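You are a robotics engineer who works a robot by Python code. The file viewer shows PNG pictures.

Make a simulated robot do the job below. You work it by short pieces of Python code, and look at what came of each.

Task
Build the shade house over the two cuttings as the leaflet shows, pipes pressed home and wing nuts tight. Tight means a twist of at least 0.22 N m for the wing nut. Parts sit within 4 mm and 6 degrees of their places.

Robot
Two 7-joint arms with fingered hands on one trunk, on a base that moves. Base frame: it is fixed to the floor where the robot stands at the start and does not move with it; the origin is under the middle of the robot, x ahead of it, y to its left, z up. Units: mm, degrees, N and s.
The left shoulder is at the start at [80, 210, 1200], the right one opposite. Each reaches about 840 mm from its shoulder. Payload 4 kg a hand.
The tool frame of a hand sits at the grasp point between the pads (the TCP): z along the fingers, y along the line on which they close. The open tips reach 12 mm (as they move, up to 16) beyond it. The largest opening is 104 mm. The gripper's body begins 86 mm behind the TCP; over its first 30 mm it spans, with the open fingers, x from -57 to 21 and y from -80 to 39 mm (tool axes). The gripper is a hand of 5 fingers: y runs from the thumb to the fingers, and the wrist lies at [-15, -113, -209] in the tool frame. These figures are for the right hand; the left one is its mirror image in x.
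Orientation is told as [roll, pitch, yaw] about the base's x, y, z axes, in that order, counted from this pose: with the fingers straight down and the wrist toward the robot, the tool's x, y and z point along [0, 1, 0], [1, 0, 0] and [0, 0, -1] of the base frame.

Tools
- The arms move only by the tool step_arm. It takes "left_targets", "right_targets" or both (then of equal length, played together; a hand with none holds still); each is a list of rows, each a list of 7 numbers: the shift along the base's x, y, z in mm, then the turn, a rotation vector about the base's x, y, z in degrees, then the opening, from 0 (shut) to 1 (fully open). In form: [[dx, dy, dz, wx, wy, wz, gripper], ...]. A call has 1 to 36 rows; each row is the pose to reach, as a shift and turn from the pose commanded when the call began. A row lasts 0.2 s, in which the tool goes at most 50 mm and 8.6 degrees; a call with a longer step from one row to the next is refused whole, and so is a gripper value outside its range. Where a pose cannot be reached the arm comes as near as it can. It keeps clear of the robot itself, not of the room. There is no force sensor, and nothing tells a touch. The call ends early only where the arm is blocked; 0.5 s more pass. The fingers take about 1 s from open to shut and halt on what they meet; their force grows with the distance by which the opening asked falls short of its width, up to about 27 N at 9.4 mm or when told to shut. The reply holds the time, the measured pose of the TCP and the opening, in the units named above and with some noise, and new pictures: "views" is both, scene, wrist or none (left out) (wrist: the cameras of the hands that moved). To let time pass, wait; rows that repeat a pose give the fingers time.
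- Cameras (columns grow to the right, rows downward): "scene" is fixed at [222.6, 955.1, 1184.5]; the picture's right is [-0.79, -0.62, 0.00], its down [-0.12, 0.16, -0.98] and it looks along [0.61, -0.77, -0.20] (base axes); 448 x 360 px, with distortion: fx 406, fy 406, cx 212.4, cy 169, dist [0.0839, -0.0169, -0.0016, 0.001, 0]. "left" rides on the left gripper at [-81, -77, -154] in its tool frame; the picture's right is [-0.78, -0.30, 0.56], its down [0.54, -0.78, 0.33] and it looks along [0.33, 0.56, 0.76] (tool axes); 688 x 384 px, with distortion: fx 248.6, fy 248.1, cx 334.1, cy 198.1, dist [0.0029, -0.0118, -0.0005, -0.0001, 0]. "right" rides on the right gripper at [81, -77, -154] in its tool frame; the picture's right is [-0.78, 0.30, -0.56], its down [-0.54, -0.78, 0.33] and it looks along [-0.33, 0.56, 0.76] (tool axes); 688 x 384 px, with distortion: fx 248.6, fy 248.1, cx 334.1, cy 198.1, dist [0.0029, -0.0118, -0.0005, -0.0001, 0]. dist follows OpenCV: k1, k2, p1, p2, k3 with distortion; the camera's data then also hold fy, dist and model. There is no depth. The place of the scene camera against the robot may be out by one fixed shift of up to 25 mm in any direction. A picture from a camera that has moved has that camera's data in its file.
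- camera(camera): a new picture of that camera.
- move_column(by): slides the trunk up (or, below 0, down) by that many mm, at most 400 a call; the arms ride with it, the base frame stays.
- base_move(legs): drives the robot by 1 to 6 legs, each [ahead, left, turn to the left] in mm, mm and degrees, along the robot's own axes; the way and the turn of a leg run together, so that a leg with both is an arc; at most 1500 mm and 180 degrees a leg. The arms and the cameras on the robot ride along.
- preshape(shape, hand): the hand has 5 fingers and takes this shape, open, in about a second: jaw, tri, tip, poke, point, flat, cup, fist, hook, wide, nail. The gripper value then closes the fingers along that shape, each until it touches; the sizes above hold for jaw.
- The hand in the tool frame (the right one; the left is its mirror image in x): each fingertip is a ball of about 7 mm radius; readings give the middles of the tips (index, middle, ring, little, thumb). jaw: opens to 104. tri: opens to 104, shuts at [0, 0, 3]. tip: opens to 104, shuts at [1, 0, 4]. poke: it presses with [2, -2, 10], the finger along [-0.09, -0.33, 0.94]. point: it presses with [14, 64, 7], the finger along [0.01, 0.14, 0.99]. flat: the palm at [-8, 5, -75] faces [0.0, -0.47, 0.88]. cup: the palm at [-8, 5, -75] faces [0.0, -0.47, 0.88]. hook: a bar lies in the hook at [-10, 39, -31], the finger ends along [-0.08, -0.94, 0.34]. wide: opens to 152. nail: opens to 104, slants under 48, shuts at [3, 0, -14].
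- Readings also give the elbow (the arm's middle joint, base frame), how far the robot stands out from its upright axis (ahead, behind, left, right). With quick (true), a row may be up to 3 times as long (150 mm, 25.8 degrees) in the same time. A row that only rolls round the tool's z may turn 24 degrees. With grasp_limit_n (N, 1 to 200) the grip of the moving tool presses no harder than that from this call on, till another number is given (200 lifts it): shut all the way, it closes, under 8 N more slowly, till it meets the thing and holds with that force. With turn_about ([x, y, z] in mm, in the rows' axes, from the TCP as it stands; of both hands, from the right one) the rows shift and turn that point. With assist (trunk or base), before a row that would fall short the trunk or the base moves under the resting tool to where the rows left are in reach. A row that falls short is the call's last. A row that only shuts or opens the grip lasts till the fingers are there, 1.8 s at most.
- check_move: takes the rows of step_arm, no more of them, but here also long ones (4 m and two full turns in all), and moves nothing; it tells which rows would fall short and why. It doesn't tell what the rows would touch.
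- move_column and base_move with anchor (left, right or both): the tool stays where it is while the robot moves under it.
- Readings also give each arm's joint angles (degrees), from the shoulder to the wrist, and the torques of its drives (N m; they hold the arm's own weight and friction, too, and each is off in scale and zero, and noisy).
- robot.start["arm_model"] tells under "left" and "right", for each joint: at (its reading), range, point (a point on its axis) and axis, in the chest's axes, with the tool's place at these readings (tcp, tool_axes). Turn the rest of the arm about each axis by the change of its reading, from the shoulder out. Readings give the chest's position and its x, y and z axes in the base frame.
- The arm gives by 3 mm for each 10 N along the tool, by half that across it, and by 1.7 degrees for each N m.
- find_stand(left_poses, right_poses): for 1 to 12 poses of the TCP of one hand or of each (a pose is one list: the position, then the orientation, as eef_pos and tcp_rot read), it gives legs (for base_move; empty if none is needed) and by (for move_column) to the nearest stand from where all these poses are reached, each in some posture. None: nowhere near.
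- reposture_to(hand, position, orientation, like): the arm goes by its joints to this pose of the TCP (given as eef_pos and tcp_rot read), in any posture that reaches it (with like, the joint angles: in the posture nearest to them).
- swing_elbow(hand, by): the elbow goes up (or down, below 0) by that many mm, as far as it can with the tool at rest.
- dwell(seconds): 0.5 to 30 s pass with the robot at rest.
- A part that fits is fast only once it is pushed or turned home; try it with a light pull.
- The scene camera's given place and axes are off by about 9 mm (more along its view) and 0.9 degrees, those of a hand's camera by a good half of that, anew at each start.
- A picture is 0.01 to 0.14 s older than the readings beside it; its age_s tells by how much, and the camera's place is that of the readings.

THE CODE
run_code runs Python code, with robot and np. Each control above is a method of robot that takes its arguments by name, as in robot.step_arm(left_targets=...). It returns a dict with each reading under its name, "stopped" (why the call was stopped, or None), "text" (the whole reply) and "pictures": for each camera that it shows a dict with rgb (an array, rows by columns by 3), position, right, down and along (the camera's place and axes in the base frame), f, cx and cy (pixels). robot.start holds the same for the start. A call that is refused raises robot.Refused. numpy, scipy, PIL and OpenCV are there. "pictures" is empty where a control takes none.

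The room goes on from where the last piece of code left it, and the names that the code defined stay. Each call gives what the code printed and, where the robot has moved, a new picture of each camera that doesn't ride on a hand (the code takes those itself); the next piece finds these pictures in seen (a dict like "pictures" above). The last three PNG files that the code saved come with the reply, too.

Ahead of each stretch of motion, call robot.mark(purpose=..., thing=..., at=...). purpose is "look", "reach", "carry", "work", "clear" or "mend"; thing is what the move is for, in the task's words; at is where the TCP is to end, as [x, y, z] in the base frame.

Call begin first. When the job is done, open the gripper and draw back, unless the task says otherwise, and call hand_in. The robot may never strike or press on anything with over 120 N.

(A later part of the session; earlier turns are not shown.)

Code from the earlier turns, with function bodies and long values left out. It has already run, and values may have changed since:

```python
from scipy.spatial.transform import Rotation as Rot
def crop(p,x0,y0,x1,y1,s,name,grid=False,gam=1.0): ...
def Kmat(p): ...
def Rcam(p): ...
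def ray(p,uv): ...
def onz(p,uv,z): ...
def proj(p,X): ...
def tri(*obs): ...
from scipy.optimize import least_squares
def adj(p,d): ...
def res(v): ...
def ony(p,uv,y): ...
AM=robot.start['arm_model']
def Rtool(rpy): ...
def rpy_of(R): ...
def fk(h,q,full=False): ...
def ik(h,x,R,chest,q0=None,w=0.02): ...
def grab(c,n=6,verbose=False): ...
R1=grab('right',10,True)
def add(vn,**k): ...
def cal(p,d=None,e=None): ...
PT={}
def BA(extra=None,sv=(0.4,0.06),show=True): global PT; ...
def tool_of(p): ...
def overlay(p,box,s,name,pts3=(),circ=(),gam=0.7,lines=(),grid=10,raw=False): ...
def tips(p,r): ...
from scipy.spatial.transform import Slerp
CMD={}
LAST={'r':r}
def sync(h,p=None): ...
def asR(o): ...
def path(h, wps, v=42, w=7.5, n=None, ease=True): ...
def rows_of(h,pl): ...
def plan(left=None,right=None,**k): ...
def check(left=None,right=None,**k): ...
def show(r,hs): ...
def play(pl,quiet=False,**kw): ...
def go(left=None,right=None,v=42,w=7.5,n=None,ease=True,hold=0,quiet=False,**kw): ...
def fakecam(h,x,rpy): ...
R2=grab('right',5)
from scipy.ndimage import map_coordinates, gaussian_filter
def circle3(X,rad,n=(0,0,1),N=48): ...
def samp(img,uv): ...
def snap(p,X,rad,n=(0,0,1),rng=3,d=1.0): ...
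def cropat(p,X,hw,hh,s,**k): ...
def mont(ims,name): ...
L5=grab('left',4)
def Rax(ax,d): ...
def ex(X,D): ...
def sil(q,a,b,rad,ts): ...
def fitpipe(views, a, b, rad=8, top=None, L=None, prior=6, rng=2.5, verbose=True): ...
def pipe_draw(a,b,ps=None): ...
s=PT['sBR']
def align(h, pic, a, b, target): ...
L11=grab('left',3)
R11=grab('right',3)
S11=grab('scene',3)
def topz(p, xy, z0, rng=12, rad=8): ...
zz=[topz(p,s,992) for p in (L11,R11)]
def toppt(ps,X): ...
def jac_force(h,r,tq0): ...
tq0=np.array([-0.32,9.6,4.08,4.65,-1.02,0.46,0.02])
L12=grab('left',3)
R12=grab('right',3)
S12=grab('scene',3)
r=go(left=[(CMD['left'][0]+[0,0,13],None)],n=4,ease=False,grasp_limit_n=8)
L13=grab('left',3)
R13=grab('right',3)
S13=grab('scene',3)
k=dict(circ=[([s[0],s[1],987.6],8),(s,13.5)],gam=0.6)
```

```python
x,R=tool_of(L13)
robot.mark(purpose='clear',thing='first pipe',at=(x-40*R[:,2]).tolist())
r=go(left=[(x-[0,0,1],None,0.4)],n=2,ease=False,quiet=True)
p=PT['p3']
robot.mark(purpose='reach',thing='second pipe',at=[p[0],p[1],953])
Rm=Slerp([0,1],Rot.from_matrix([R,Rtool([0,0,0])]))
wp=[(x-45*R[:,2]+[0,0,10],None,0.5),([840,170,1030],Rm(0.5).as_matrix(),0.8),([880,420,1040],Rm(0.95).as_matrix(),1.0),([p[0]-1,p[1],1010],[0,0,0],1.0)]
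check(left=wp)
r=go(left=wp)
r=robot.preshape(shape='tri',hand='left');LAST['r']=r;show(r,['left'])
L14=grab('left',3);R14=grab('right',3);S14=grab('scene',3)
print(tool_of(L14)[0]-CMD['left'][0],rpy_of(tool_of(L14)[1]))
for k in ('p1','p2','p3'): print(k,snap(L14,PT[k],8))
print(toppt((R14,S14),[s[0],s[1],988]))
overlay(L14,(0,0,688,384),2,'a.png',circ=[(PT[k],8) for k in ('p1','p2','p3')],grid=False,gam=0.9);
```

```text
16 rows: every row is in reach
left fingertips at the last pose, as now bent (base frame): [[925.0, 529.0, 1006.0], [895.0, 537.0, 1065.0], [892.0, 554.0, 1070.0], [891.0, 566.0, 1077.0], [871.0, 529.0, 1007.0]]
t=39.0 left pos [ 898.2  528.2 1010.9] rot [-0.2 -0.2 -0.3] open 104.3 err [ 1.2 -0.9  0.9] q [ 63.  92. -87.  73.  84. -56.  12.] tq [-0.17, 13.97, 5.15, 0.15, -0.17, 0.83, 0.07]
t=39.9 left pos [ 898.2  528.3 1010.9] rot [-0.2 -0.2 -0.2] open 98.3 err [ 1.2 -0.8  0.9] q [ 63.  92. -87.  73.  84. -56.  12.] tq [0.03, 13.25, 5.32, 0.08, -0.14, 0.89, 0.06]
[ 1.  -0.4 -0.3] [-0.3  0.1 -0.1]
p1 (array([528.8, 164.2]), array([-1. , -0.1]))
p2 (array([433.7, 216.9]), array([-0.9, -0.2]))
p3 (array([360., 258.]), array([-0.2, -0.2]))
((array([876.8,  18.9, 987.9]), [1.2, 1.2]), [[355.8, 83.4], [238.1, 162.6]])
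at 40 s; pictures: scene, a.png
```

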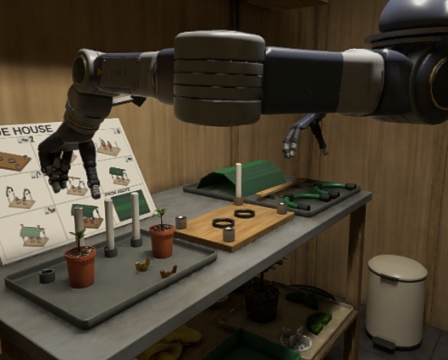

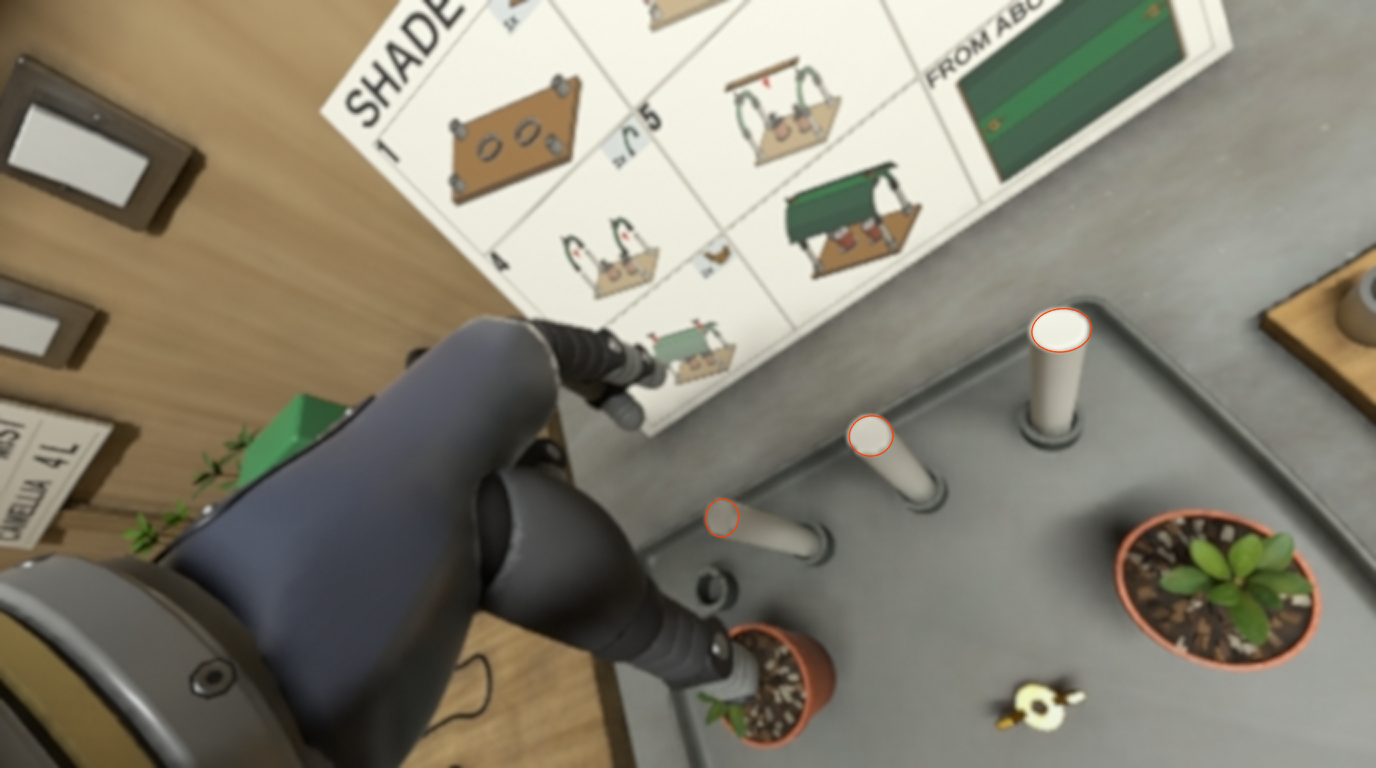

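```python
sync('left',L14)
T=np.array([p[0]-0.8,p[1],952])
r=go(left=[([T[0],T[1],992],[0,0,0],0.45),(T,None,0.3)],v=20,hold=1)
L15=grab('left',2);x,R=tool_of(L15);print(x,rpy_of(R),r['left_fingertips'],'pipe in tool',R.T@(p-x))
r=go(left=[(CMD['left'][0]+(T-x)*[1,1,0],None,0.065)],n=2,ease=False,hold=3,grasp_limit_n=10);print(r['left_fingertips'])
L16=grab('left',3);S16=grab('scene',3);x,R=tool_of(L16);print(x,rpy_of(R))
b1=overlay(L15,(290,190,430,310),5,None,circ=[(p,8)],gam=0.6)
b2=overlay(L16,(290,190,430,310),5,None,circ=[(p,8)]+[(t,7,None) for t in tips(L16,r)],gam=0.6)
mont([b1,b2],'a.png')
```

```text
t=41.8 left pos [898.2 528.8 952. ] rot [ 0.1 -0.5 -0.1] open 31.3 err [ 1.  -0.3  0. ] q [ 63.  85. -92.  73.  78. -50.  13.] tq [-0.02, 13.97, 5.28, 0.81, -0.11, 0.85, 0.04]
[896.9 530.  951.1] [ 0.  -0.3 -0.1] [[-9.3, 21.9, 3.7], [8.5, 21.9, 4.3], [24.9, -7.4, -54.2], [36.2, -8.9, -63.1], [0.2, -23.4, 3.4]] pipe in tool [ -0.9   1.2 -22.1]
t=44.2 left pos [898.3 529.1 952. ] rot [ 0.1 -0.5 -0.1] open 10.3 err [0.7 0.9 0. ] q [ 63.  85. -92.  73.  78. -50.  13.] tq [-0.08, 13.75, 5.42, 0.67, -0.16, 0.86, 0.07]
[[-8.5, 12.8, 4.3], [8.8, 10.6, 3.7], [24.5, -5.9, -64.7], [35.9, -6.9, -69.0], [-1.6, -10.5, 2.2]]
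[898.2 529.8 951.4] [ 0.  -0.3 -0.2]
at 44 s; pictures: scene, a.png
```

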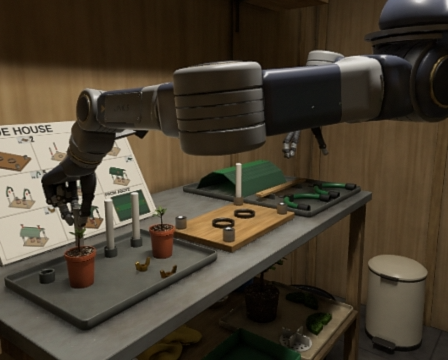

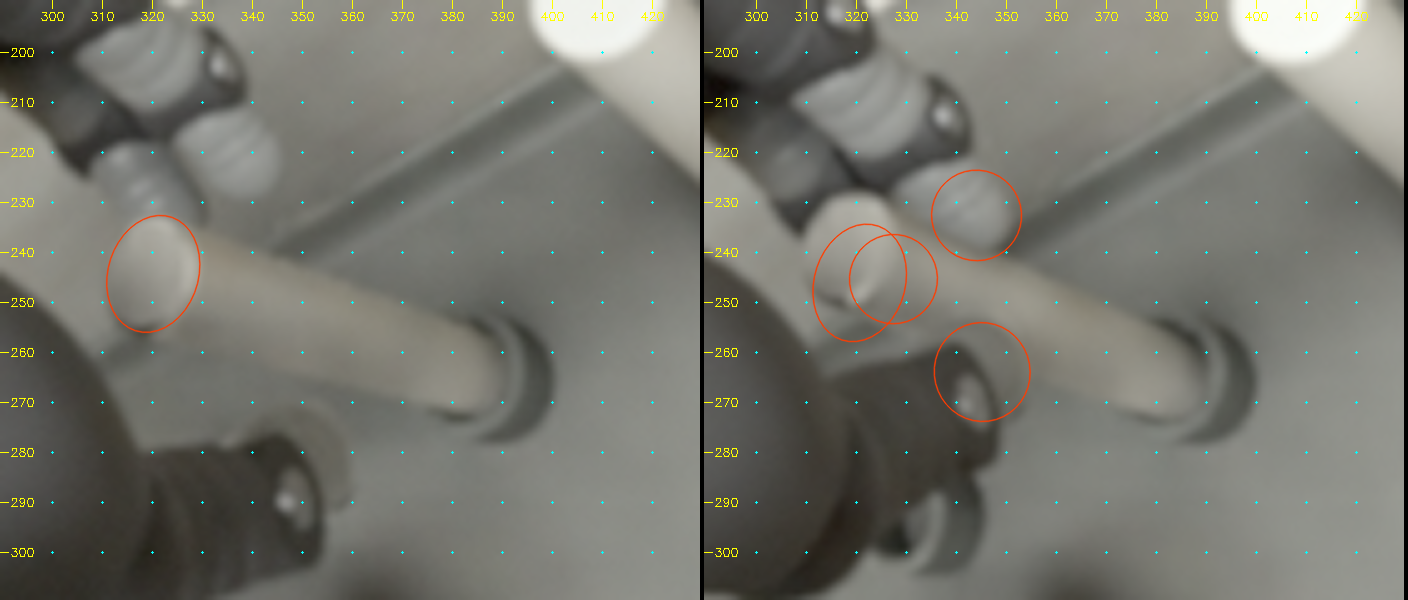

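```python
s=PT['sBL']
robot.mark(purpose='carry',thing='second pipe to the far left socket',at=[s[0],s[1],1003])
x0=CMD['left'][0]
r=go(left=[(x0+[0,0,32],None),([928,505,1004],None),([936,430,1008],None),([925,345,1008],None),([s[0]+1,s[1],1003],None)],v=35,hold=1);print(r['left_fingertips'])
L17=grab('left',3);R17=grab('right',3);S17=grab('scene',3);x,R=tool_of(L17);print(x,rpy_of(R))
b0=x+R@[-1.2,3.5,-22];a0=x+R@[-0.5,0,96]
k=pipe_draw(a0,b0)
mont([cropat(L17,s+[0,0,70],60,35,11,**k)],'a.png')
mont([cropat(R17,s+[0,0,25],30,40,9,**k),cropat(S17,s+[0,0,60],25,45,10,**k)],'b.png')
```

```text
t=47.6 left pos [ 872.4  271.8 1004. ] rot [ 0.2 -0.5 -0.1] open 11.1 err [-0.1  1.7  1. ] q [ 38.  97. -94.  92.  65. -66.  62.] tq [-0.63, 11.28, 4.68, -0.44, -0.74, 0.48, 0.1]
[[-7.7, 12.0, 4.7], [7.7, 11.0, 3.4], [24.8, -3.7, -65.7], [36.4, -4.7, -69.9], [0.1, -10.9, 1.4]]
[ 872.3  270.7 1004.2] [ 0.2 -0.3 -0.1]
at 48 s; pictures: scene, a.png, b.png
```

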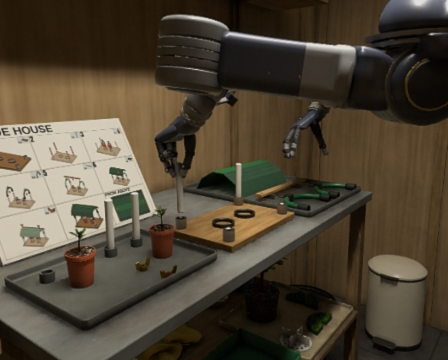

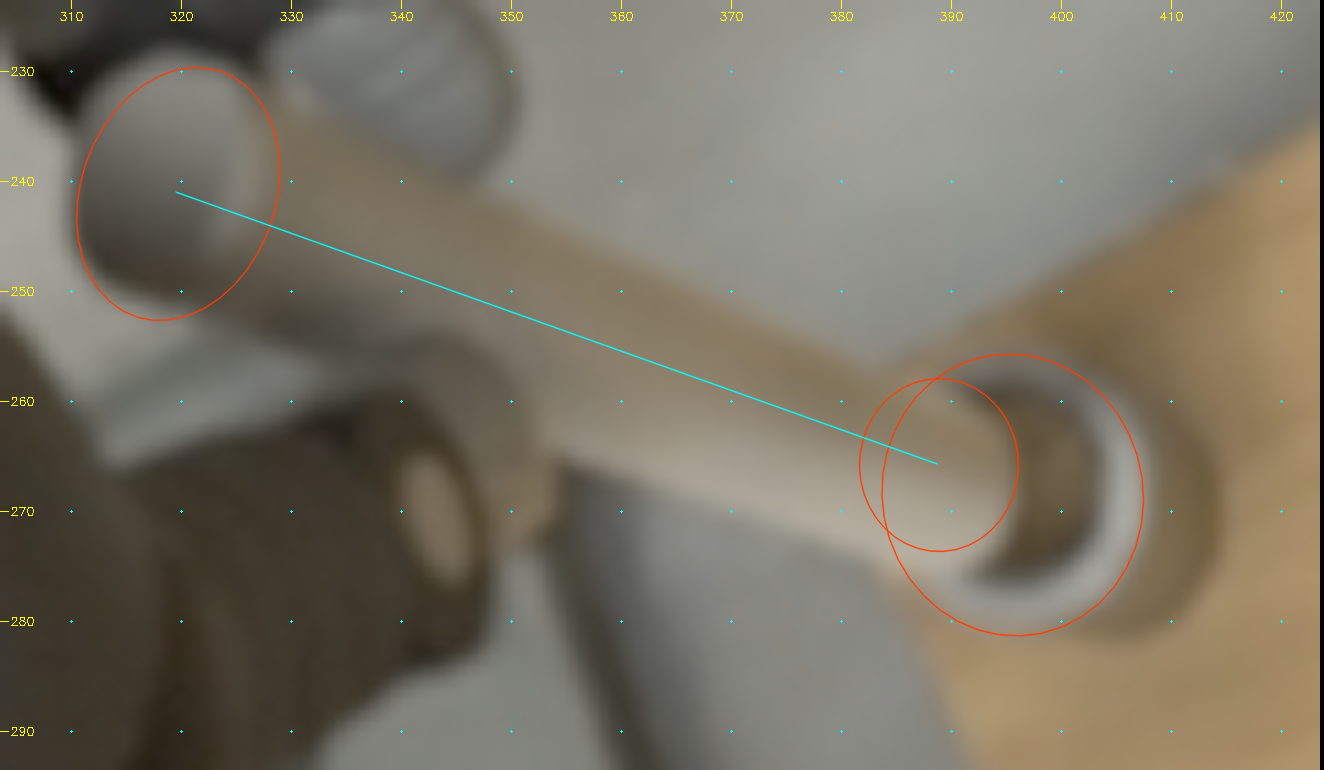

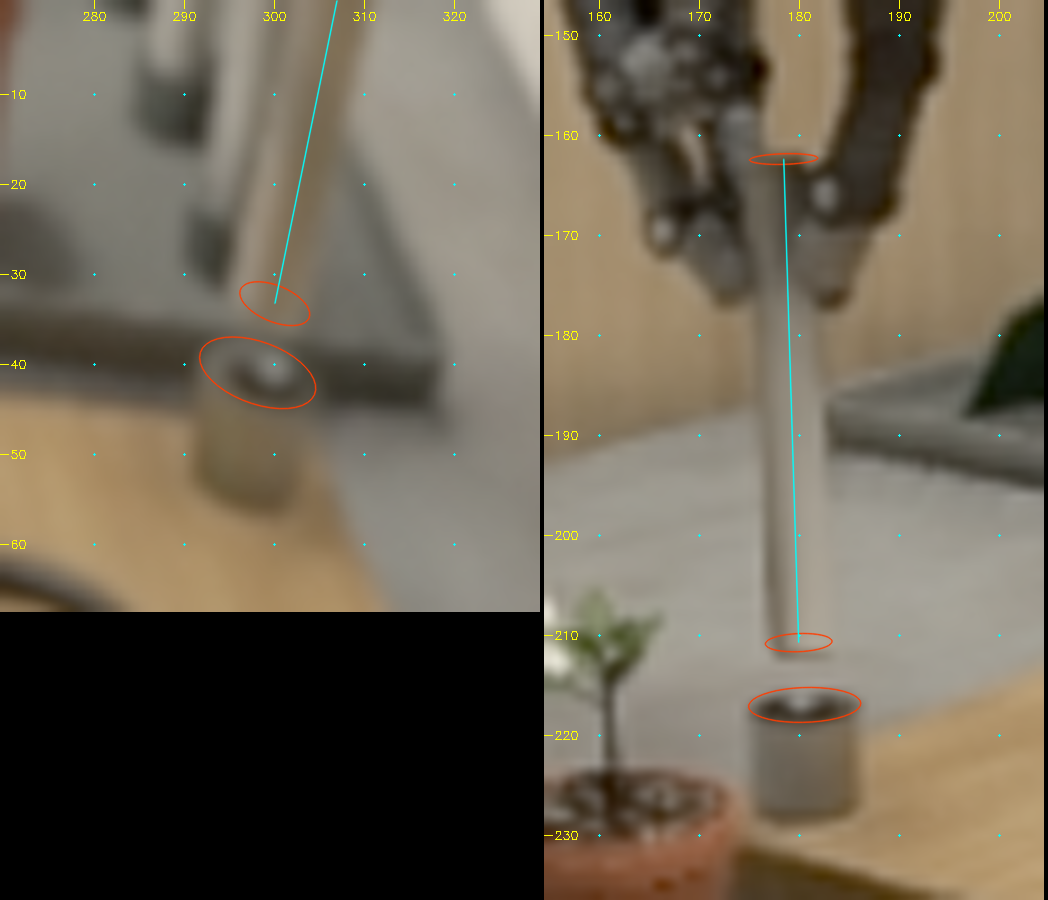

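```python
def fitpipe(views,a,b,rad=8,L=120,prior=4,rng=2.5):
    a=np.array(a,float);b=np.array(b,float);a0,b0=a.copy(),b.copy();zb=b[2]
    for it in range(4):
        M=[]
        for p,t0,t1 in views:
            q=cal(p);img=gaussian_filter(p['avg'],(0.6,0.6,0));ts=np.linspace(t0,t1,24)
            E=sil(q,a,b,rad,ts);nn=E[0]-E[1];nn/=np.linalg.norm(nn,axis=1)[:,None];w=rng if it<2 else 1.5;o=np.arange(-w,w+.01,0.1)
            for j in (0,1):
                g=np.array([np.linalg.norm(samp(img,E[j]+(d+0.7)*nn)-samp(img,E[j]+(d-0.7)*nn),axis=1) for d in o]);i=g.argmax(0)
                wt=np.clip((g.max(0)-2)/10,0,1)*((i>0)&(i<len(o)-1));M.append((q,ts,j,E[j]+o[i][:,None]*nn,nn,wt))
        def ab(v):
            B=np.array([v[2],v[3],zb]);A=np.array([v[0],v[1],zb-np.sqrt(L*L-(v[0]-v[2])**2-(v[1]-v[3])**2)]);return A,B
        def f(v):
            A,B=ab(v);r=[wt*((sil(q,A,B,rad+v[4],ts)[j]-uv)*nn).sum(1)/0.5 for q,ts,j,uv,nn,wt in M]
            return np.concatenate(r+[(A-a0)[:2]/prior,(B-b0)[:2]/prior,[v[4]/0.1]])
        sol=least_squares(f,np.r_[a[:2],b[:2],0],loss='soft_l1');a,b=ab(sol.x)
    print('bottom',a,'top',b,'lean deg (x,y)',np.degrees((b-a)[:2]/L).round(2).tolist(),'dr',sol.x[4].round(2))
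    return a,b
a,b=fitpipe([(L17,0.03,0.9),(S17,0.03,0.7),(R17,0.03,0.4)],a0,b0)
uv,d=snap(L17,s,13.5);s_seen=onz(cal(L17),uv,s[2]);print(s,s_seen,d)
T,Rn=align('left',L17,a,b,s+[0,0,4]);print(T,rpy_of(Rn))
r=go(left=[(T,Rn),(T-[0,0,14],None)],v=6,ease=False);print(r['left_fingertips'])
tq0=np.array(r['left_joint torques'])
L18=grab('left',3);S18=grab('scene',3);R18=grab('right',3)
x,R=tool_of(L18);print(x-CMD['left'][0])
a,b=fitpipe([(L18,0.15,0.9),(S18,0.15,0.7)],s-[0,0,10],s+[0,0,110])
k=pipe_draw(a,b)
mont([cropat(L18,s+[0,0,60],60,35,7,**k),cropat(S18,s+[0,0,50],25,45,8,**k)],'b.png')
```

```text
bottom [870.6 272.  906.4] top [ 877.3  270.8 1026.2] lean deg (x,y) [3.19, -0.56] dr -0.12
[871.5 270.1 892.7] [875.7 272.1 892.7] [-3.2 -2.8]
[867.9 269.3 993.3] [-0.6 -3.2  0. ]
t=48.9 left pos [868.7 270.5 979.7] rot [-0.3 -3.3 -0.2] open 11.1 err [0.8 1.2 0.4] q [ 39.  94. -96.  96.  56. -63.  68.] tq [0.1, 11.77, 5.13, -0.28, -0.74, 0.45, 0.06]
[[-7.7, 12.0, 4.7], [7.7, 11.0, 3.4], [24.8, -3.7, -65.7], [36.4, -4.7, -69.9], [0.1, -10.9, 1.4]]
[-0.9  0.8 -0.2]
bottom [870.9 270.4 882.7] top [ 869.5  268.9 1002.7] lean deg (x,y) [-0.69, -0.74] dr -0.08
at 49 s; pictures: scene, b.png
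```

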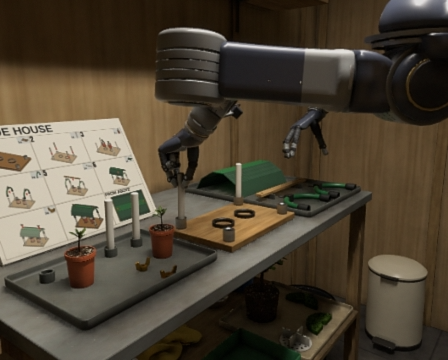

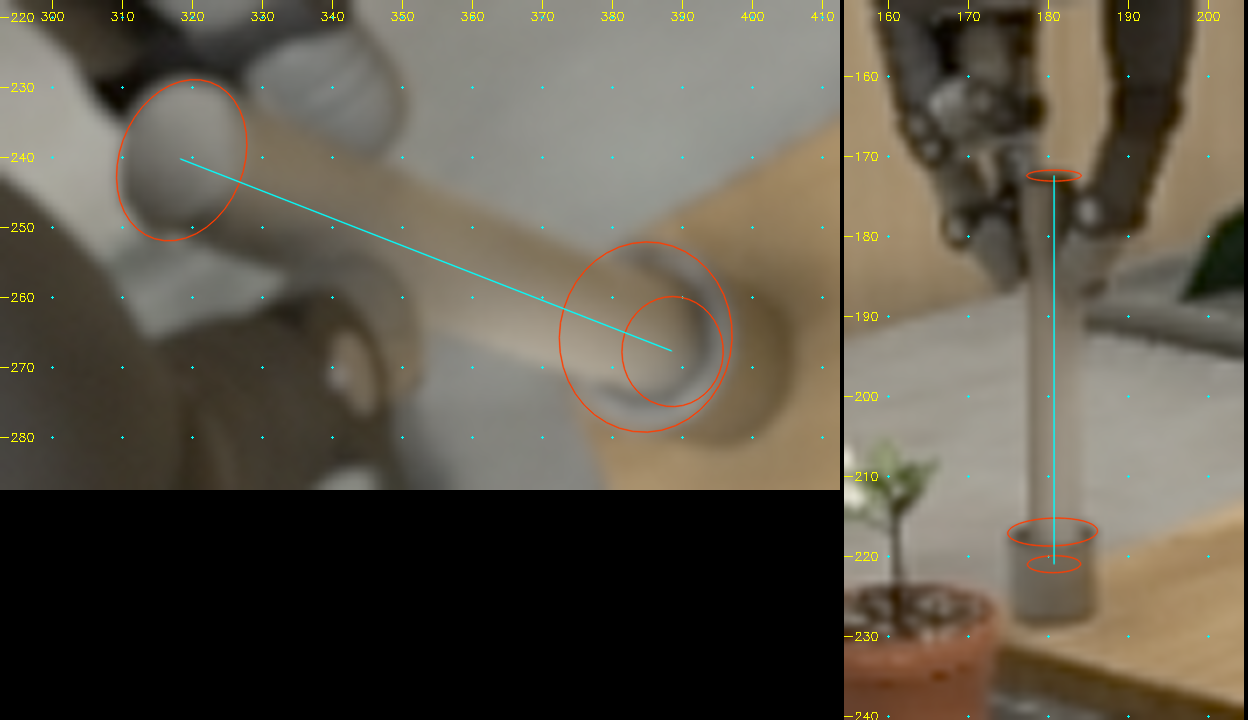

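```python
def press_pull(s,depth,tq0,over=7,pull=4):
    x0=CMD['left'][0]+[0.7,0.3,0]*np.array([0,0,0])
    robot.mark(purpose='work',thing='press the pipe home and try it',at=(x0-[0,0,depth]).tolist())
    r=go(left=[(x0-[0,0,depth+over],None)],n=5,ease=False,hold=1,grasp_limit_n=16);print(r['left_fingertips'],'force',jac_force('left',r,tq0))
    La=grab('left',2);Sa=grab('scene',3);xa=tool_of(La)[0];print('press lag',xa-CMD['left'][0])
    r=go(left=[(x0-[0,0,depth-pull],None)],n=3,ease=False);print(r['left_fingertips'],'force',jac_force('left',r,tq0))
    Lb=grab('left',2);Sb=grab('scene',3);xb=tool_of(Lb)[0];print('pull lag',xb-CMD['left'][0],'rise',xb-xa)
    k=dict(circ=[([s[0],s[1],988],8),(s,13.5)],gam=0.6)
    mont([cropat(La,s+[0,0,60],55,35,6,**k),cropat(Lb,s+[0,0,60],55,35,6,**k)],'a.png')
    mont([cropat(Sa,s+[0,0,45],25,38,11,**k),cropat(Sb,s+[0,0,45],25,38,11,**k)],'b.png')
    return Lb
L19=press_pull(s,15,tq0)
```

```text
t=50.2 left pos [867.  270.6 963.7] rot [-0.5 -3.8 -0.2] open 9.9 err [-0.9  1.3  6.4] q [ 39.  92. -99.  95.  54. -61.  69.] tq [-0.77, 7.61, 1.37, 0.0, 0.36, -0.06, -0.08]
[[-8.7, 11.2, 4.5], [9.1, 11.5, 4.1], [24.8, -3.7, -65.7], [36.4, -4.7, -69.9], [0.1, -10.9, 1.4]] force [  1.3  -1.7 -11.9]
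press lag [-0.2 -0.3  6.6]
t=51.3 left pos [868.5 269.1 964.7] rot [-0.3 -3.2 -0.2] open 10.0 err [ 0.6 -0.2 -3.6] q [ 39.  93. -98.  96.  55. -62.  68.] tq [0.0, 14.2, 7.56, -0.14, -1.24, 0.7, 0.12]
[[-8.7, 11.2, 4.5], [9.1, 11.5, 4.1], [24.8, -3.7, -65.7], [36.4, -4.7, -69.9], [0.1, -10.9, 1.4]] force [-1.3  0.2  7.5]
pull lag [-1.   1.1 -3.2] rise [-0.7  1.4  1.2]
at 51 s; pictures: scene, a.png, b.png
```

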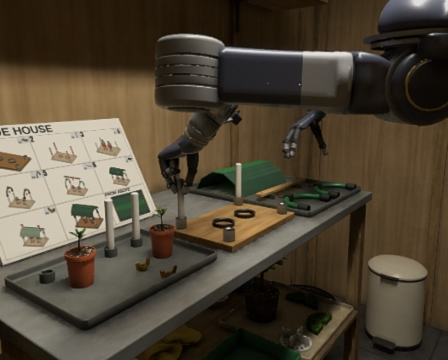

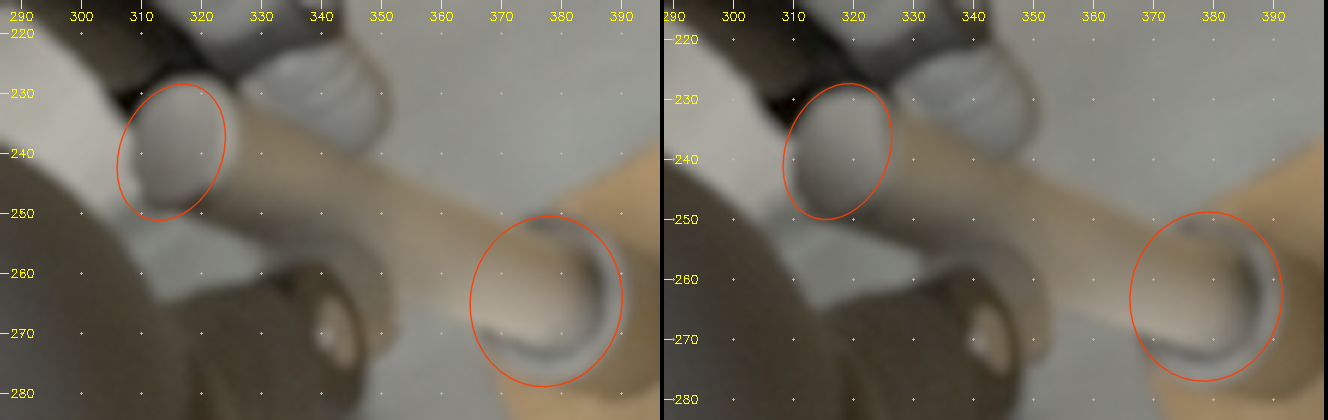

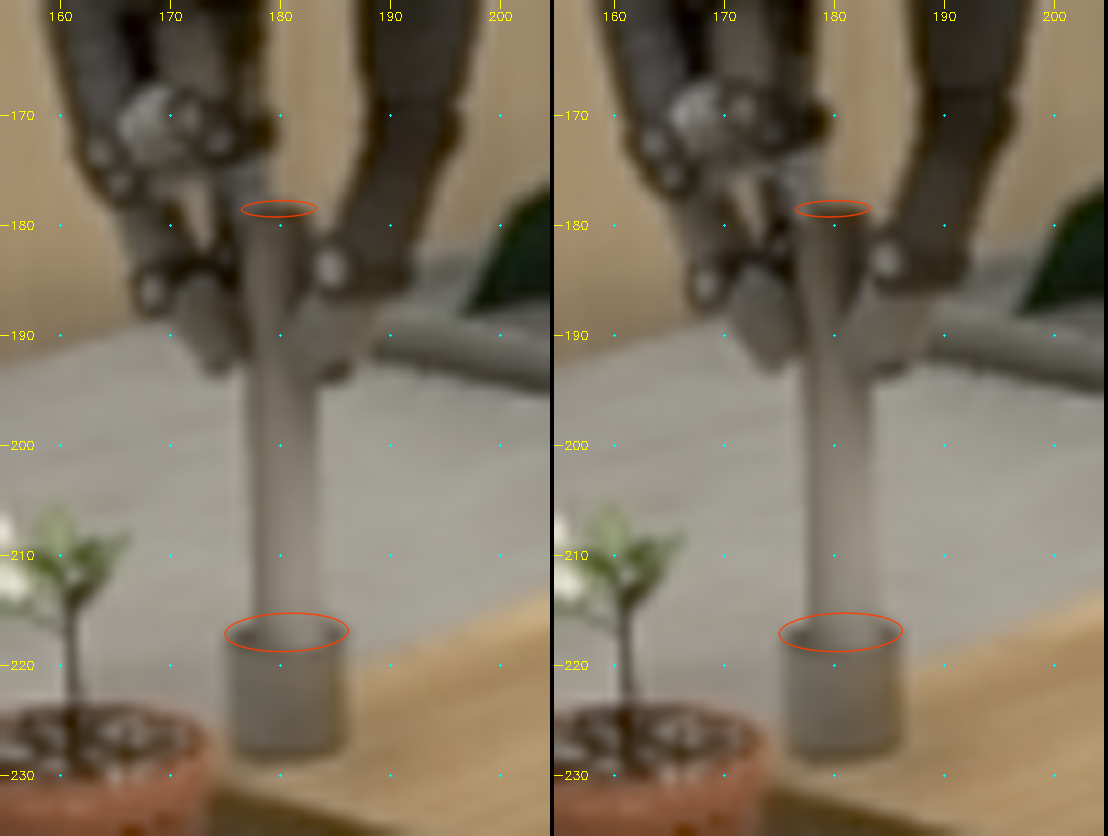

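```python
def fetch_pipe(p,name,via):
    x0=CMD['left'][0]
    robot.mark(purpose='clear',thing='the pipe just set',at=[x0[0],x0[1],1015])
    go(left=[(x0-[0,0,3],None,0.32)],n=2,ease=False,quiet=True)
    T=np.array([p[0]-3.0,p[1]-0.3,952])
    robot.mark(purpose='reach',thing=name,at=T.tolist())
    r=go(left=[([x0[0],x0[1],1008],None,0.34)]+via+[([T[0],T[1],1000],[0,0,0],0.34),(T,None,0.3)],v=36,hold=1)
    La=grab('left',2);x,R=tool_of(La);uv,d=snap(La,p,8);pt=R.T@(onz(cal(La),uv,p[2])-x);print('pipe in tool',pt,d,rpy_of(R))
    return La,pt
def grip_pipe(p,La,pt):
    dx=np.array([pt[1]-2.8,pt[0]+0.3,0]);dx=dx if np.abs(dx).max()>0.8 else dx*0
    r=go(left=[(CMD['left'][0]+dx,None,0.065)],n=2,ease=False,hold=2,grasp_limit_n=10);print(r['left_fingertips'])
    Lb=grab('left',2)
    mont([overlay(La,(290,190,430,310),4,None,circ=[(p,8)],gam=0.6),overlay(Lb,(290,190,430,310),4,None,circ=[(p,8)],gam=0.6)],'a.png')
p=PT['p2']
La,pt=fetch_pipe(p,'third pipe',[([884,365,1022],[0,0,0],0.34)])
if np.abs(pt[:2]-[0,2.8]).max()<3: grip_pipe(p,La,pt)
```

```text
t=55.3 left pos [894.7 458.4 952. ] rot [-0.1 -0.4 -0.2] open 32.6 err [-0.2 -0.2  0. ] q [ 59.  87. -95.  81.  70. -50.  30.] tq [0.43, 12.58, 5.2, 0.39, -0.43, 0.85, 0.08]
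pipe in tool [ -0.8   4.  -20.9] [0.6 0.6] [ 0.1 -0.2 -0.2]
t=57.6 left pos [895.8 457.7 953.4] rot [-0.1 -0.4 -0.2] open 11.4 err [-0.3 -0.4  1.4] q [ 58.  87. -95.  81.  70. -50.  30.] tq [-0.02, 13.11, 5.3, 0.6, -0.32, 0.75, 0.06]
[[-8.2, 12.2, 4.1], [9.0, 12.1, 2.2], [24.6, -7.5, -62.0], [35.2, -8.7, -67.3], [0.8, -12.2, 1.9]]
at 58 s; pictures: scene, a.png
```

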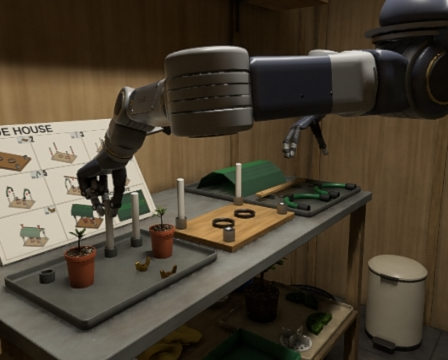

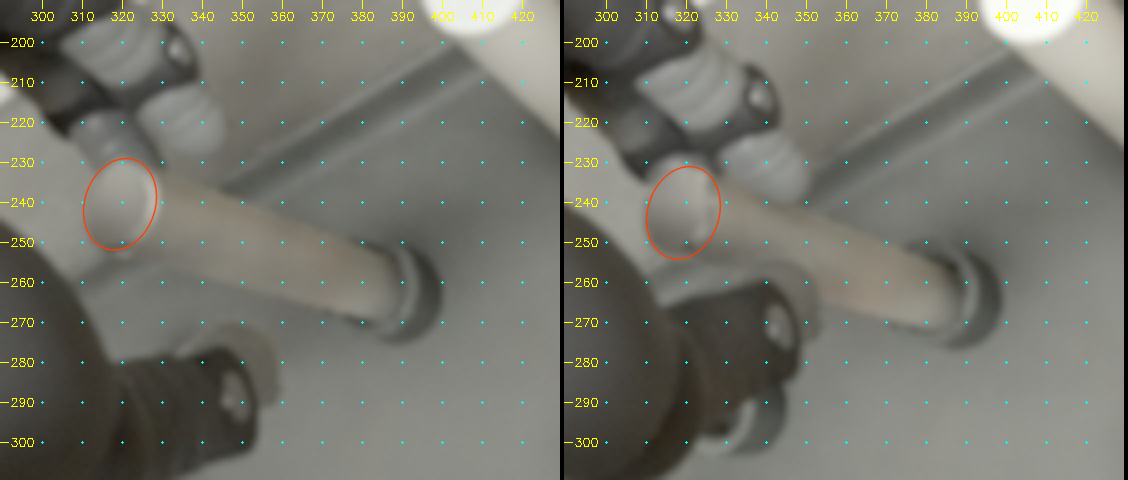

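```python
mont([crop(R2,215,170,360,384,5,None,grid=10,gam=0.6),crop(R1,250,275,420,384,4.2,None,grid=10,gam=0.6)],'a.png')
crop(L5,540,225,688,384,6,'b.png',grid=10,gam=0.6)
rr=LAST['r'];chest=np.array(rr['chest position']);print(chest,rr['right_joint angles'],rr['right_elbow'])
def ikm(h,x,R,chest=chest,n=12,seed=0):
    rs=np.random.RandomState(seed);rg=np.array(AM[h]['range']);out=[]
    for i in range(n):
        q,e,er,el=ik(h,np.array(x,float),R,chest,rs.uniform(rg[:,0]*0.8,rg[:,1]*0.8))
        if e<1 and er<0.3: out.append((np.min(np.minimum(q-rg[:,0],rg[:,1]-q)),q,el))
    return sorted(out,key=lambda t:-t[0])
for th in (45,60,75):
    t=np.radians(th);Rp=Rtool([0,0,-(180-th)]);y=np.array([np.sin(t),0,-np.cos(t)]);z=np.array([0,1.,0]);Rfin=np.array([np.cross(y,z),y,z]).T
    for nm,x,R in (('A',[730+70*np.cos(t),-138+70*np.sin(t),868],Rp),('B',[722+70*np.cos(t),-326+70*np.sin(t),868],Rp),('L',[801-70*np.sin(t),268,1000+70*np.cos(t)],Rfin),('R',[807-70*np.sin(t),18,1000+70*np.cos(t)],Rfin)):
        o=ikm('right',x,R);print(th,nm,[(round(m),q.round().tolist(),el.round().tolist()) for m,q,el in o[:2]])
```

```text
[ 293.8  131.4 1204.7] [0.1, 95.9, 100.8, 68.6, -74.6, -114.9, -112.2] [669.9, -62.0, 1239.1]
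45 A [(26, [-36.0, 90.0, 121.0, 59.0, 40.0, 83.0, -55.0], [604.0, 109.0, 1215.0]), (18, [-33.0, 94.0, 129.0, 59.0, 31.0, 80.0, -51.0], [613.0, 96.0, 1238.0])]
45 B [(27, [-14.0, 90.0, 120.0, 60.0, 35.0, 71.0, -72.0], [658.0, 10.0, 1214.0]), (10, [-11.0, 53.0, 50.0, 60.0, -76.0, -105.0, 95.0], [597.0, -21.0, 1016.0])]
45 L [(42, [-31.0, 22.0, 7.0, 105.0, 33.0, -73.0, 97.0], [452.0, -28.0, 920.0]), (42, [-23.0, 22.0, -3.0, 105.0, 35.0, -71.0, 100.0], [460.0, -43.0, 920.0])]
45 R [(33, [74.0, 84.0, -105.0, 106.0, -40.0, 29.0, -121.0], [435.0, -373.0, 1181.0]), (33, [74.0, 47.0, -76.0, 106.0, 94.0, -63.0, 83.0], [412.0, -294.0, 998.0])]
60 A [(20, [-42.0, 95.0, 127.0, 70.0, 31.0, 70.0, -62.0], [580.0, 132.0, 1243.0]), (2, [-42.0, 49.0, 52.0, 70.0, -75.0, -113.0, 101.0], [523.0, 78.0, 999.0])]
60 B [(17, [-18.0, 98.0, 130.0, 74.0, 22.0, 53.0, -78.0], [647.0, 26.0, 1258.0]), (15, [-19.0, 47.0, 52.0, 74.0, -74.0, -100.0, 80.0], [564.0, 4.0, 990.0])]
60 L [(40, [-31.0, 13.0, 3.0, 107.0, 34.0, -56.0, 84.0], [414.0, -53.0, 908.0]), (40, [-29.0, 13.0, 1.0, 107.0, 34.0, -56.0, 84.0], [415.0, -55.0, 908.0])]
60 R [(27, [80.0, 73.0, -107.0, 109.0, -43.0, 25.0, -140.0], [401.0, -368.0, 1121.0]), (25, [23.0, 12.0, -1.0, 109.0, -110.0, 90.0, -123.0], [412.0, -98.0, 907.0])]
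75 A [(15, [-48.0, 100.0, 132.0, 81.0, 24.0, 56.0, -69.0], [556.0, 148.0, 1269.0]), (12, [-46.0, 101.0, 135.0, 81.0, 20.0, 55.0, -67.0], [562.0, 140.0, 1279.0])]
75 B [(21, [-27.0, 40.0, 57.0, 86.0, -70.0, -94.0, 64.0], [528.0, 20.0, 969.0]), (13, [-16.0, 33.0, 37.0, 86.0, -58.0, -102.0, 69.0], [512.0, -27.0, 945.0])]
75 L [(42, [39.0, 36.0, -93.0, 105.0, 12.0, -21.0, 126.0], [497.0, -206.0, 962.0]), (42, [-25.0, 6.0, -5.0, 105.0, 41.0, -39.0, 64.0], [384.0, -76.0, 904.0])]
75 R [(33, [24.0, 5.0, -1.0, 107.0, 77.0, -82.0, 36.0], [377.0, -83.0, 904.0]), (32, [9.0, 5.0, 16.0, 107.0, 76.0, -83.0, 35.0], [380.0, -76.0, 904.0])]
at 58 s; pictures: a.png, b.png
```

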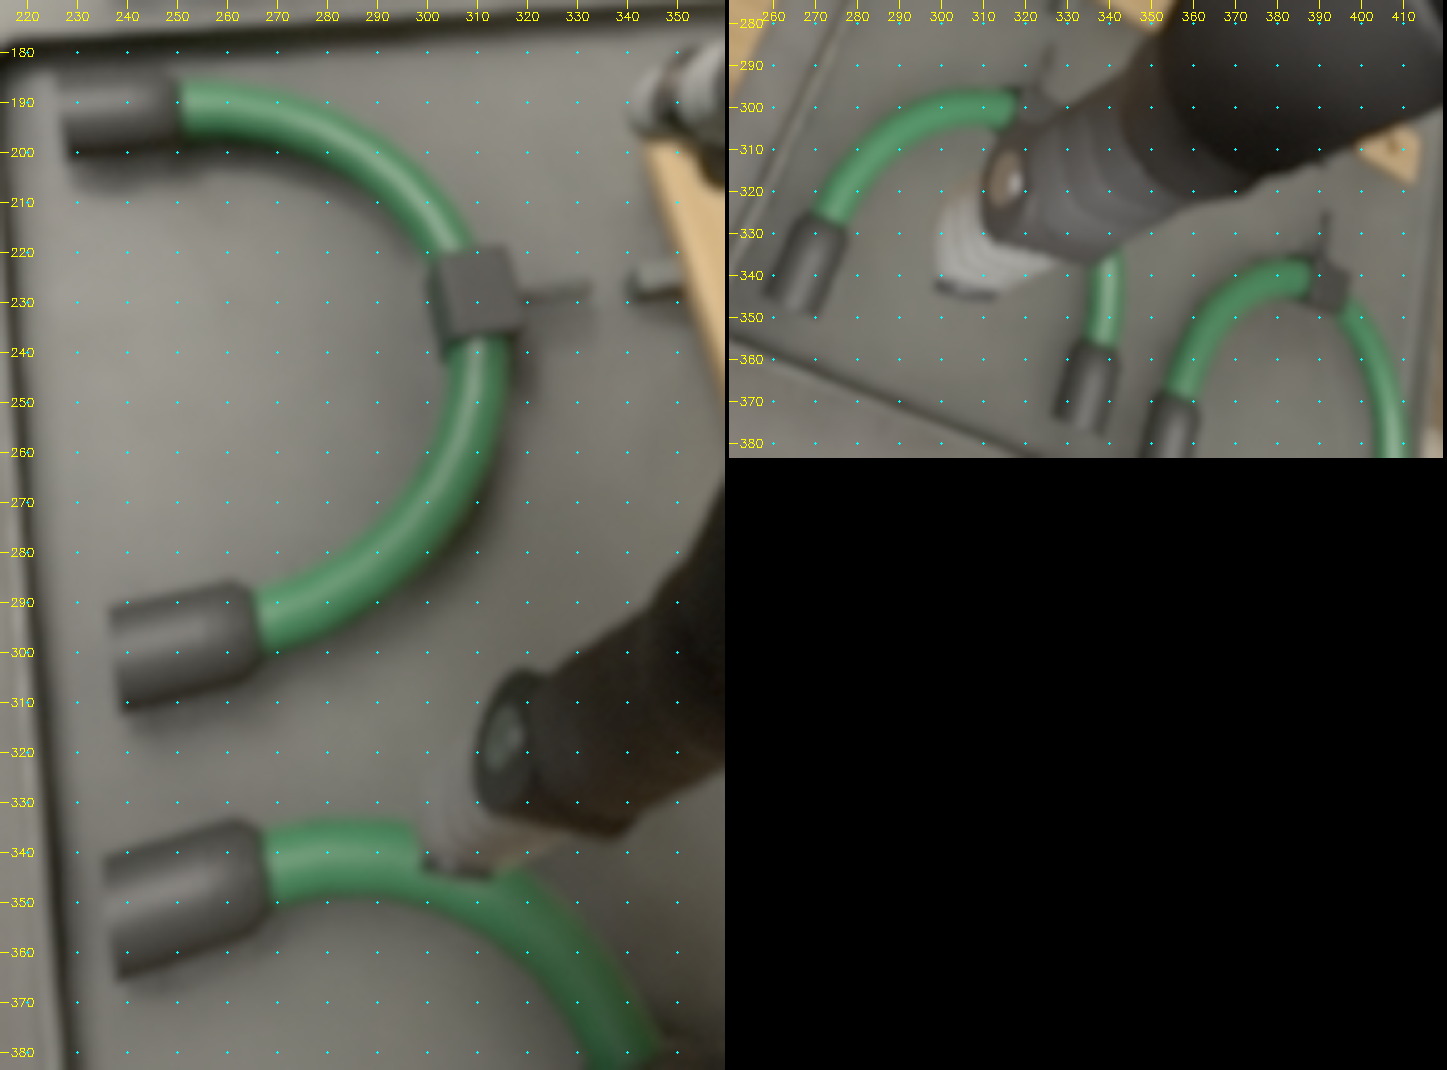

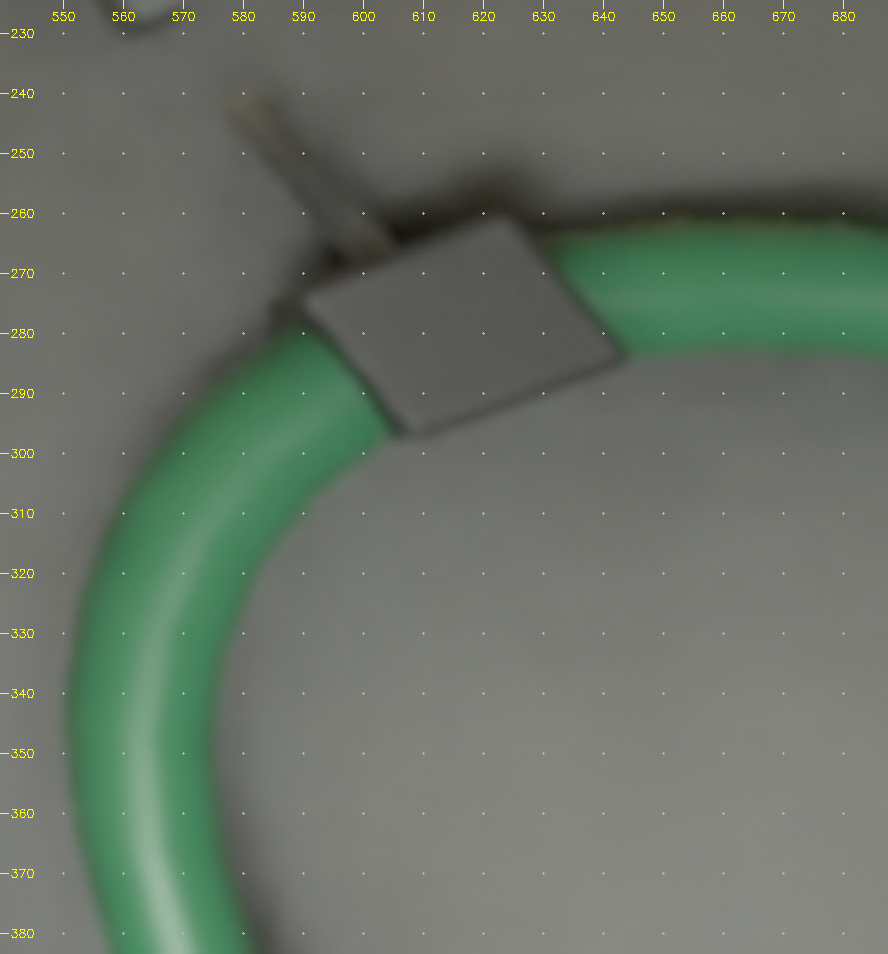

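```python
s=PT['sFR']
robot.mark(purpose='carry',thing='third pipe to the near right socket',at=[s[0],s[1],1003])
x0=CMD['left'][0];Ry=Rtool([0,0,-55]);T=np.array([s[0],s[1],1002])-Ry@[0,2,0]
wp=[(x0+[0,0,32],None),([878,445,1078],[0,0,-8]),([810,300,1085],[0,0,-30]),([748,80,1045],[0,0,-52]),(T,Ry)]
check(left=wp)
r=go(left=wp,v=38,hold=1);print(r['left_fingertips'],r['left_elbow'])
def look_pipe(s,views=('L','S','R'),tR=0.7):
    Lp=grab('left',3);Rp=grab('right',3);Sp=grab('scene',3);x,R=tool_of(Lp)
    b0=x+R@[-0.5,4,-21.5];a0=x+R@[-0.5,0,98.5]
    vs=[v for k,v in (('L',(Lp,0.03,0.9)),('S',(Sp,0.03,0.7)),('R',(Rp,0.03,tR))) if k in views]
    a,b=fitpipe(vs,a0,b0,rng=3.5);print('socket',s)
    k=dict(circ=[(a,8,b-a),(b,8,b-a),(s,13.5)],lines=[[a,b]],gam=0.6)
    mont([cropat(Lp,s+[0,0,70],60,35,10,**k)],'a.png')
    mont([cropat(Rp,s+[0,0,55],35,55,7,**k),cropat(Sp,s+[0,0,60],25,42,9,**k)],'b.png')
    return Lp,a,b
Lp,a,b=look_pipe(s)
```

```text
16 rows: every row is in reach
left fingertips at the last pose, as now bent (base frame): [[735.0, 4.0, 998.0], [750.0, 15.0, 999.0], [752.0, 40.0, 1064.0], [760.0, 47.0, 1070.0], [729.0, 29.0, 1000.0]]
t=62.5 left pos [ 734.4   18.9 1001.5] rot [  0.1  -0.1 -54.8] open 10.0 err [-1.  -0.1 -0.5] q [ 12.  91. -91.  95.  71. -57.  34.] tq [0.28, 11.97, 5.6, 0.08, -0.31, 0.69, -0.01]
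[[-9.3, 10.3, 4.0], [9.0, 12.3, 4.2], [26.2, -5.5, -66.0], [36.9, -6.1, -70.0], [0.8, -12.2, 1.9]] [660.6, 422.8, 1219.7]
bottom [736.1  20.5 903.3] top [ 737.6   17.  1023.2] lean deg (x,y) [0.74, -1.67] dr 0.14
socket [736.6  17.4 892.6]
at 62 s; pictures: scene, a.png, b.png
```

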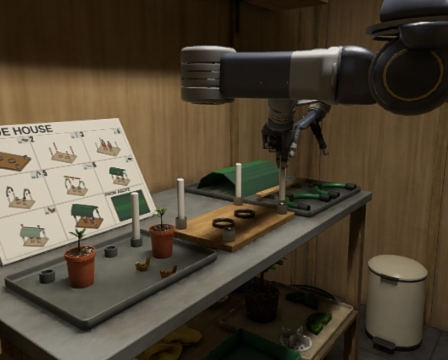

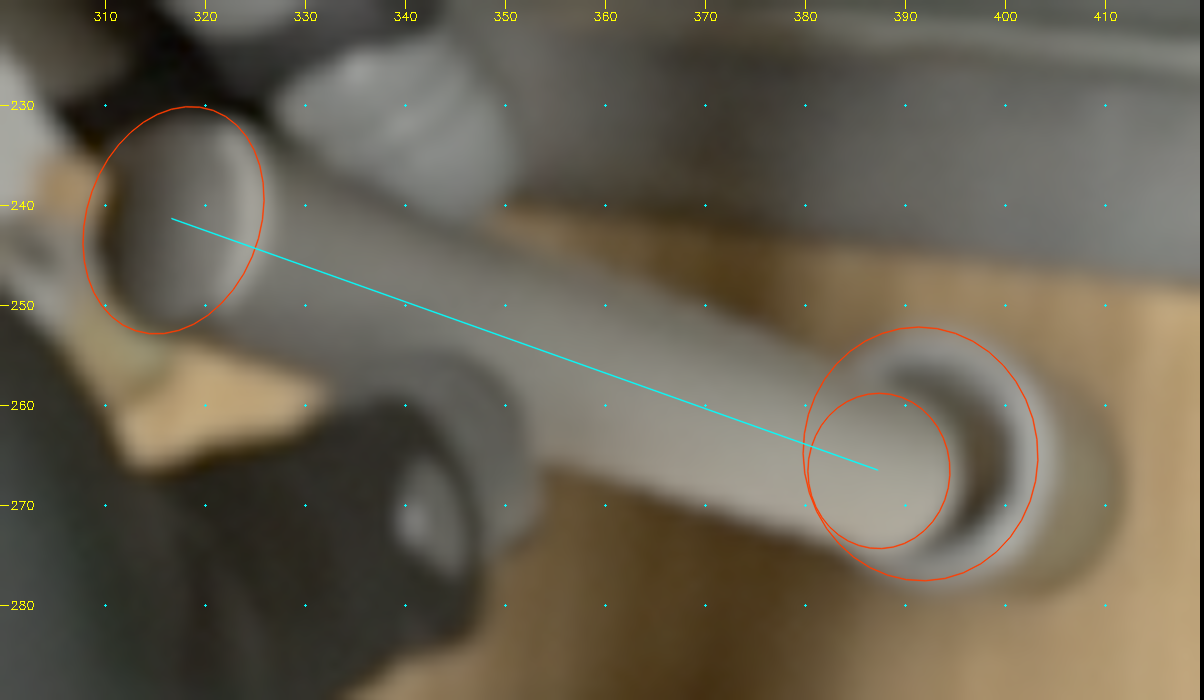

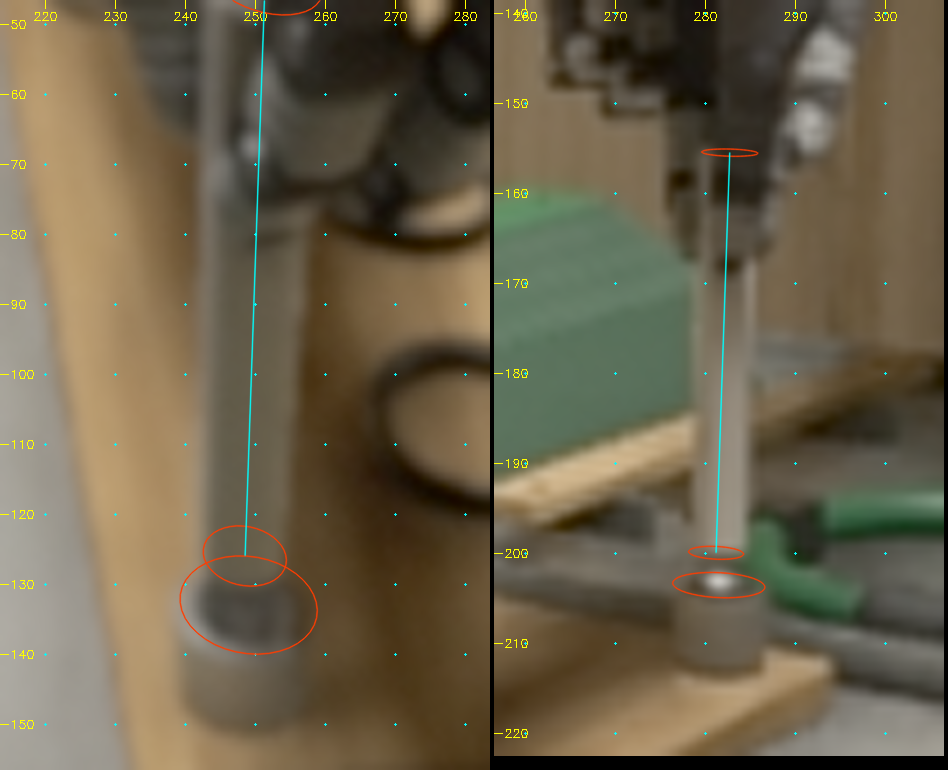

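```python
def insert_pipe(s,Lp,a,b):
    T,Rn=align('left',Lp,a,b,s+[0,0,4])
    r=go(left=[(T,Rn),(T-[0,0,14],None)],v=6,ease=False);tq0=np.array(r['left_joint torques'])
    La=grab('left',2);x,R=tool_of(La);lag=x-CMD['left'][0];print('lag',lag)
    x1,R1_=tool_of(Lp);bt=R1_.T@(b-x1)
    u0=snap(Lp,b,8)[0];u1=snap(La,x+R@bt,8,rng=4)[0];print('top in picture before/after',u0,u1)
    return (lag[2]<2.2 and np.linalg.norm(u0-u1)<3.5),tq0,La
ok,tq0,La=insert_pipe(s,Lp,a,b)
if ok: press_pull(s,15,tq0)
else: mont([cropat(La,s+[0,0,60],60,35,9,circ=[(s,13.5)])],'a.png')
```

```text
t=63.5 left pos [735.4  19.3 981.9] rot [ -0.1  -2.  -54.8] open 10.0 err [0.8 0.5 0.7] q [ 13.  88. -93.  96.  66. -54.  36.] tq [-0.07, 11.26, 5.58, -0.01, -0.44, 0.83, 0.11]
lag [-0.9  0.8  0.3]
top in picture before/after [317.7 242.2] [317.7 242.2]
t=65.2 left pos [734.2  18.5 964.6] rot [ -0.2  -2.3 -54.9] open 10.4 err [-0.4 -0.3  5.4] q [ 13.  87. -95.  96.  64. -52.  37.] tq [-0.72, 8.6, 1.61, 0.26, -0.03, -0.18, -0.01]
[[-9.1, 10.0, 4.3], [9.1, 11.4, 3.1], [26.2, -5.5, -66.0], [36.9, -6.1, -70.0], [0.5, -11.0, 2.5]] force [-1.  -0.3 -9.6]
press lag [-0.8  0.8  5.4]
t=66.2 left pos [735.5  19.1 968.7] rot [ -0.3  -1.9 -54.9] open 9.9 err [ 0.9  0.3 -1.5] q [ 13.  87. -94.  96.  65. -52.  36.] tq [0.58, 13.59, 7.6, 0.29, -0.74, 1.12, 0.07]
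[[-9.0, 10.9, 3.9], [9.1, 11.4, 3.1], [26.2, -5.5, -66.0], [36.9, -6.1, -70.0], [-0.4, -11.8, 3.7]] force [-0.8  2.8  7.4]
pull lag [-0.5 -0.1 -3.1] rise [ 0.3 -0.9  2.5]
at 66 s; pictures: scene, a.png, b.png
```

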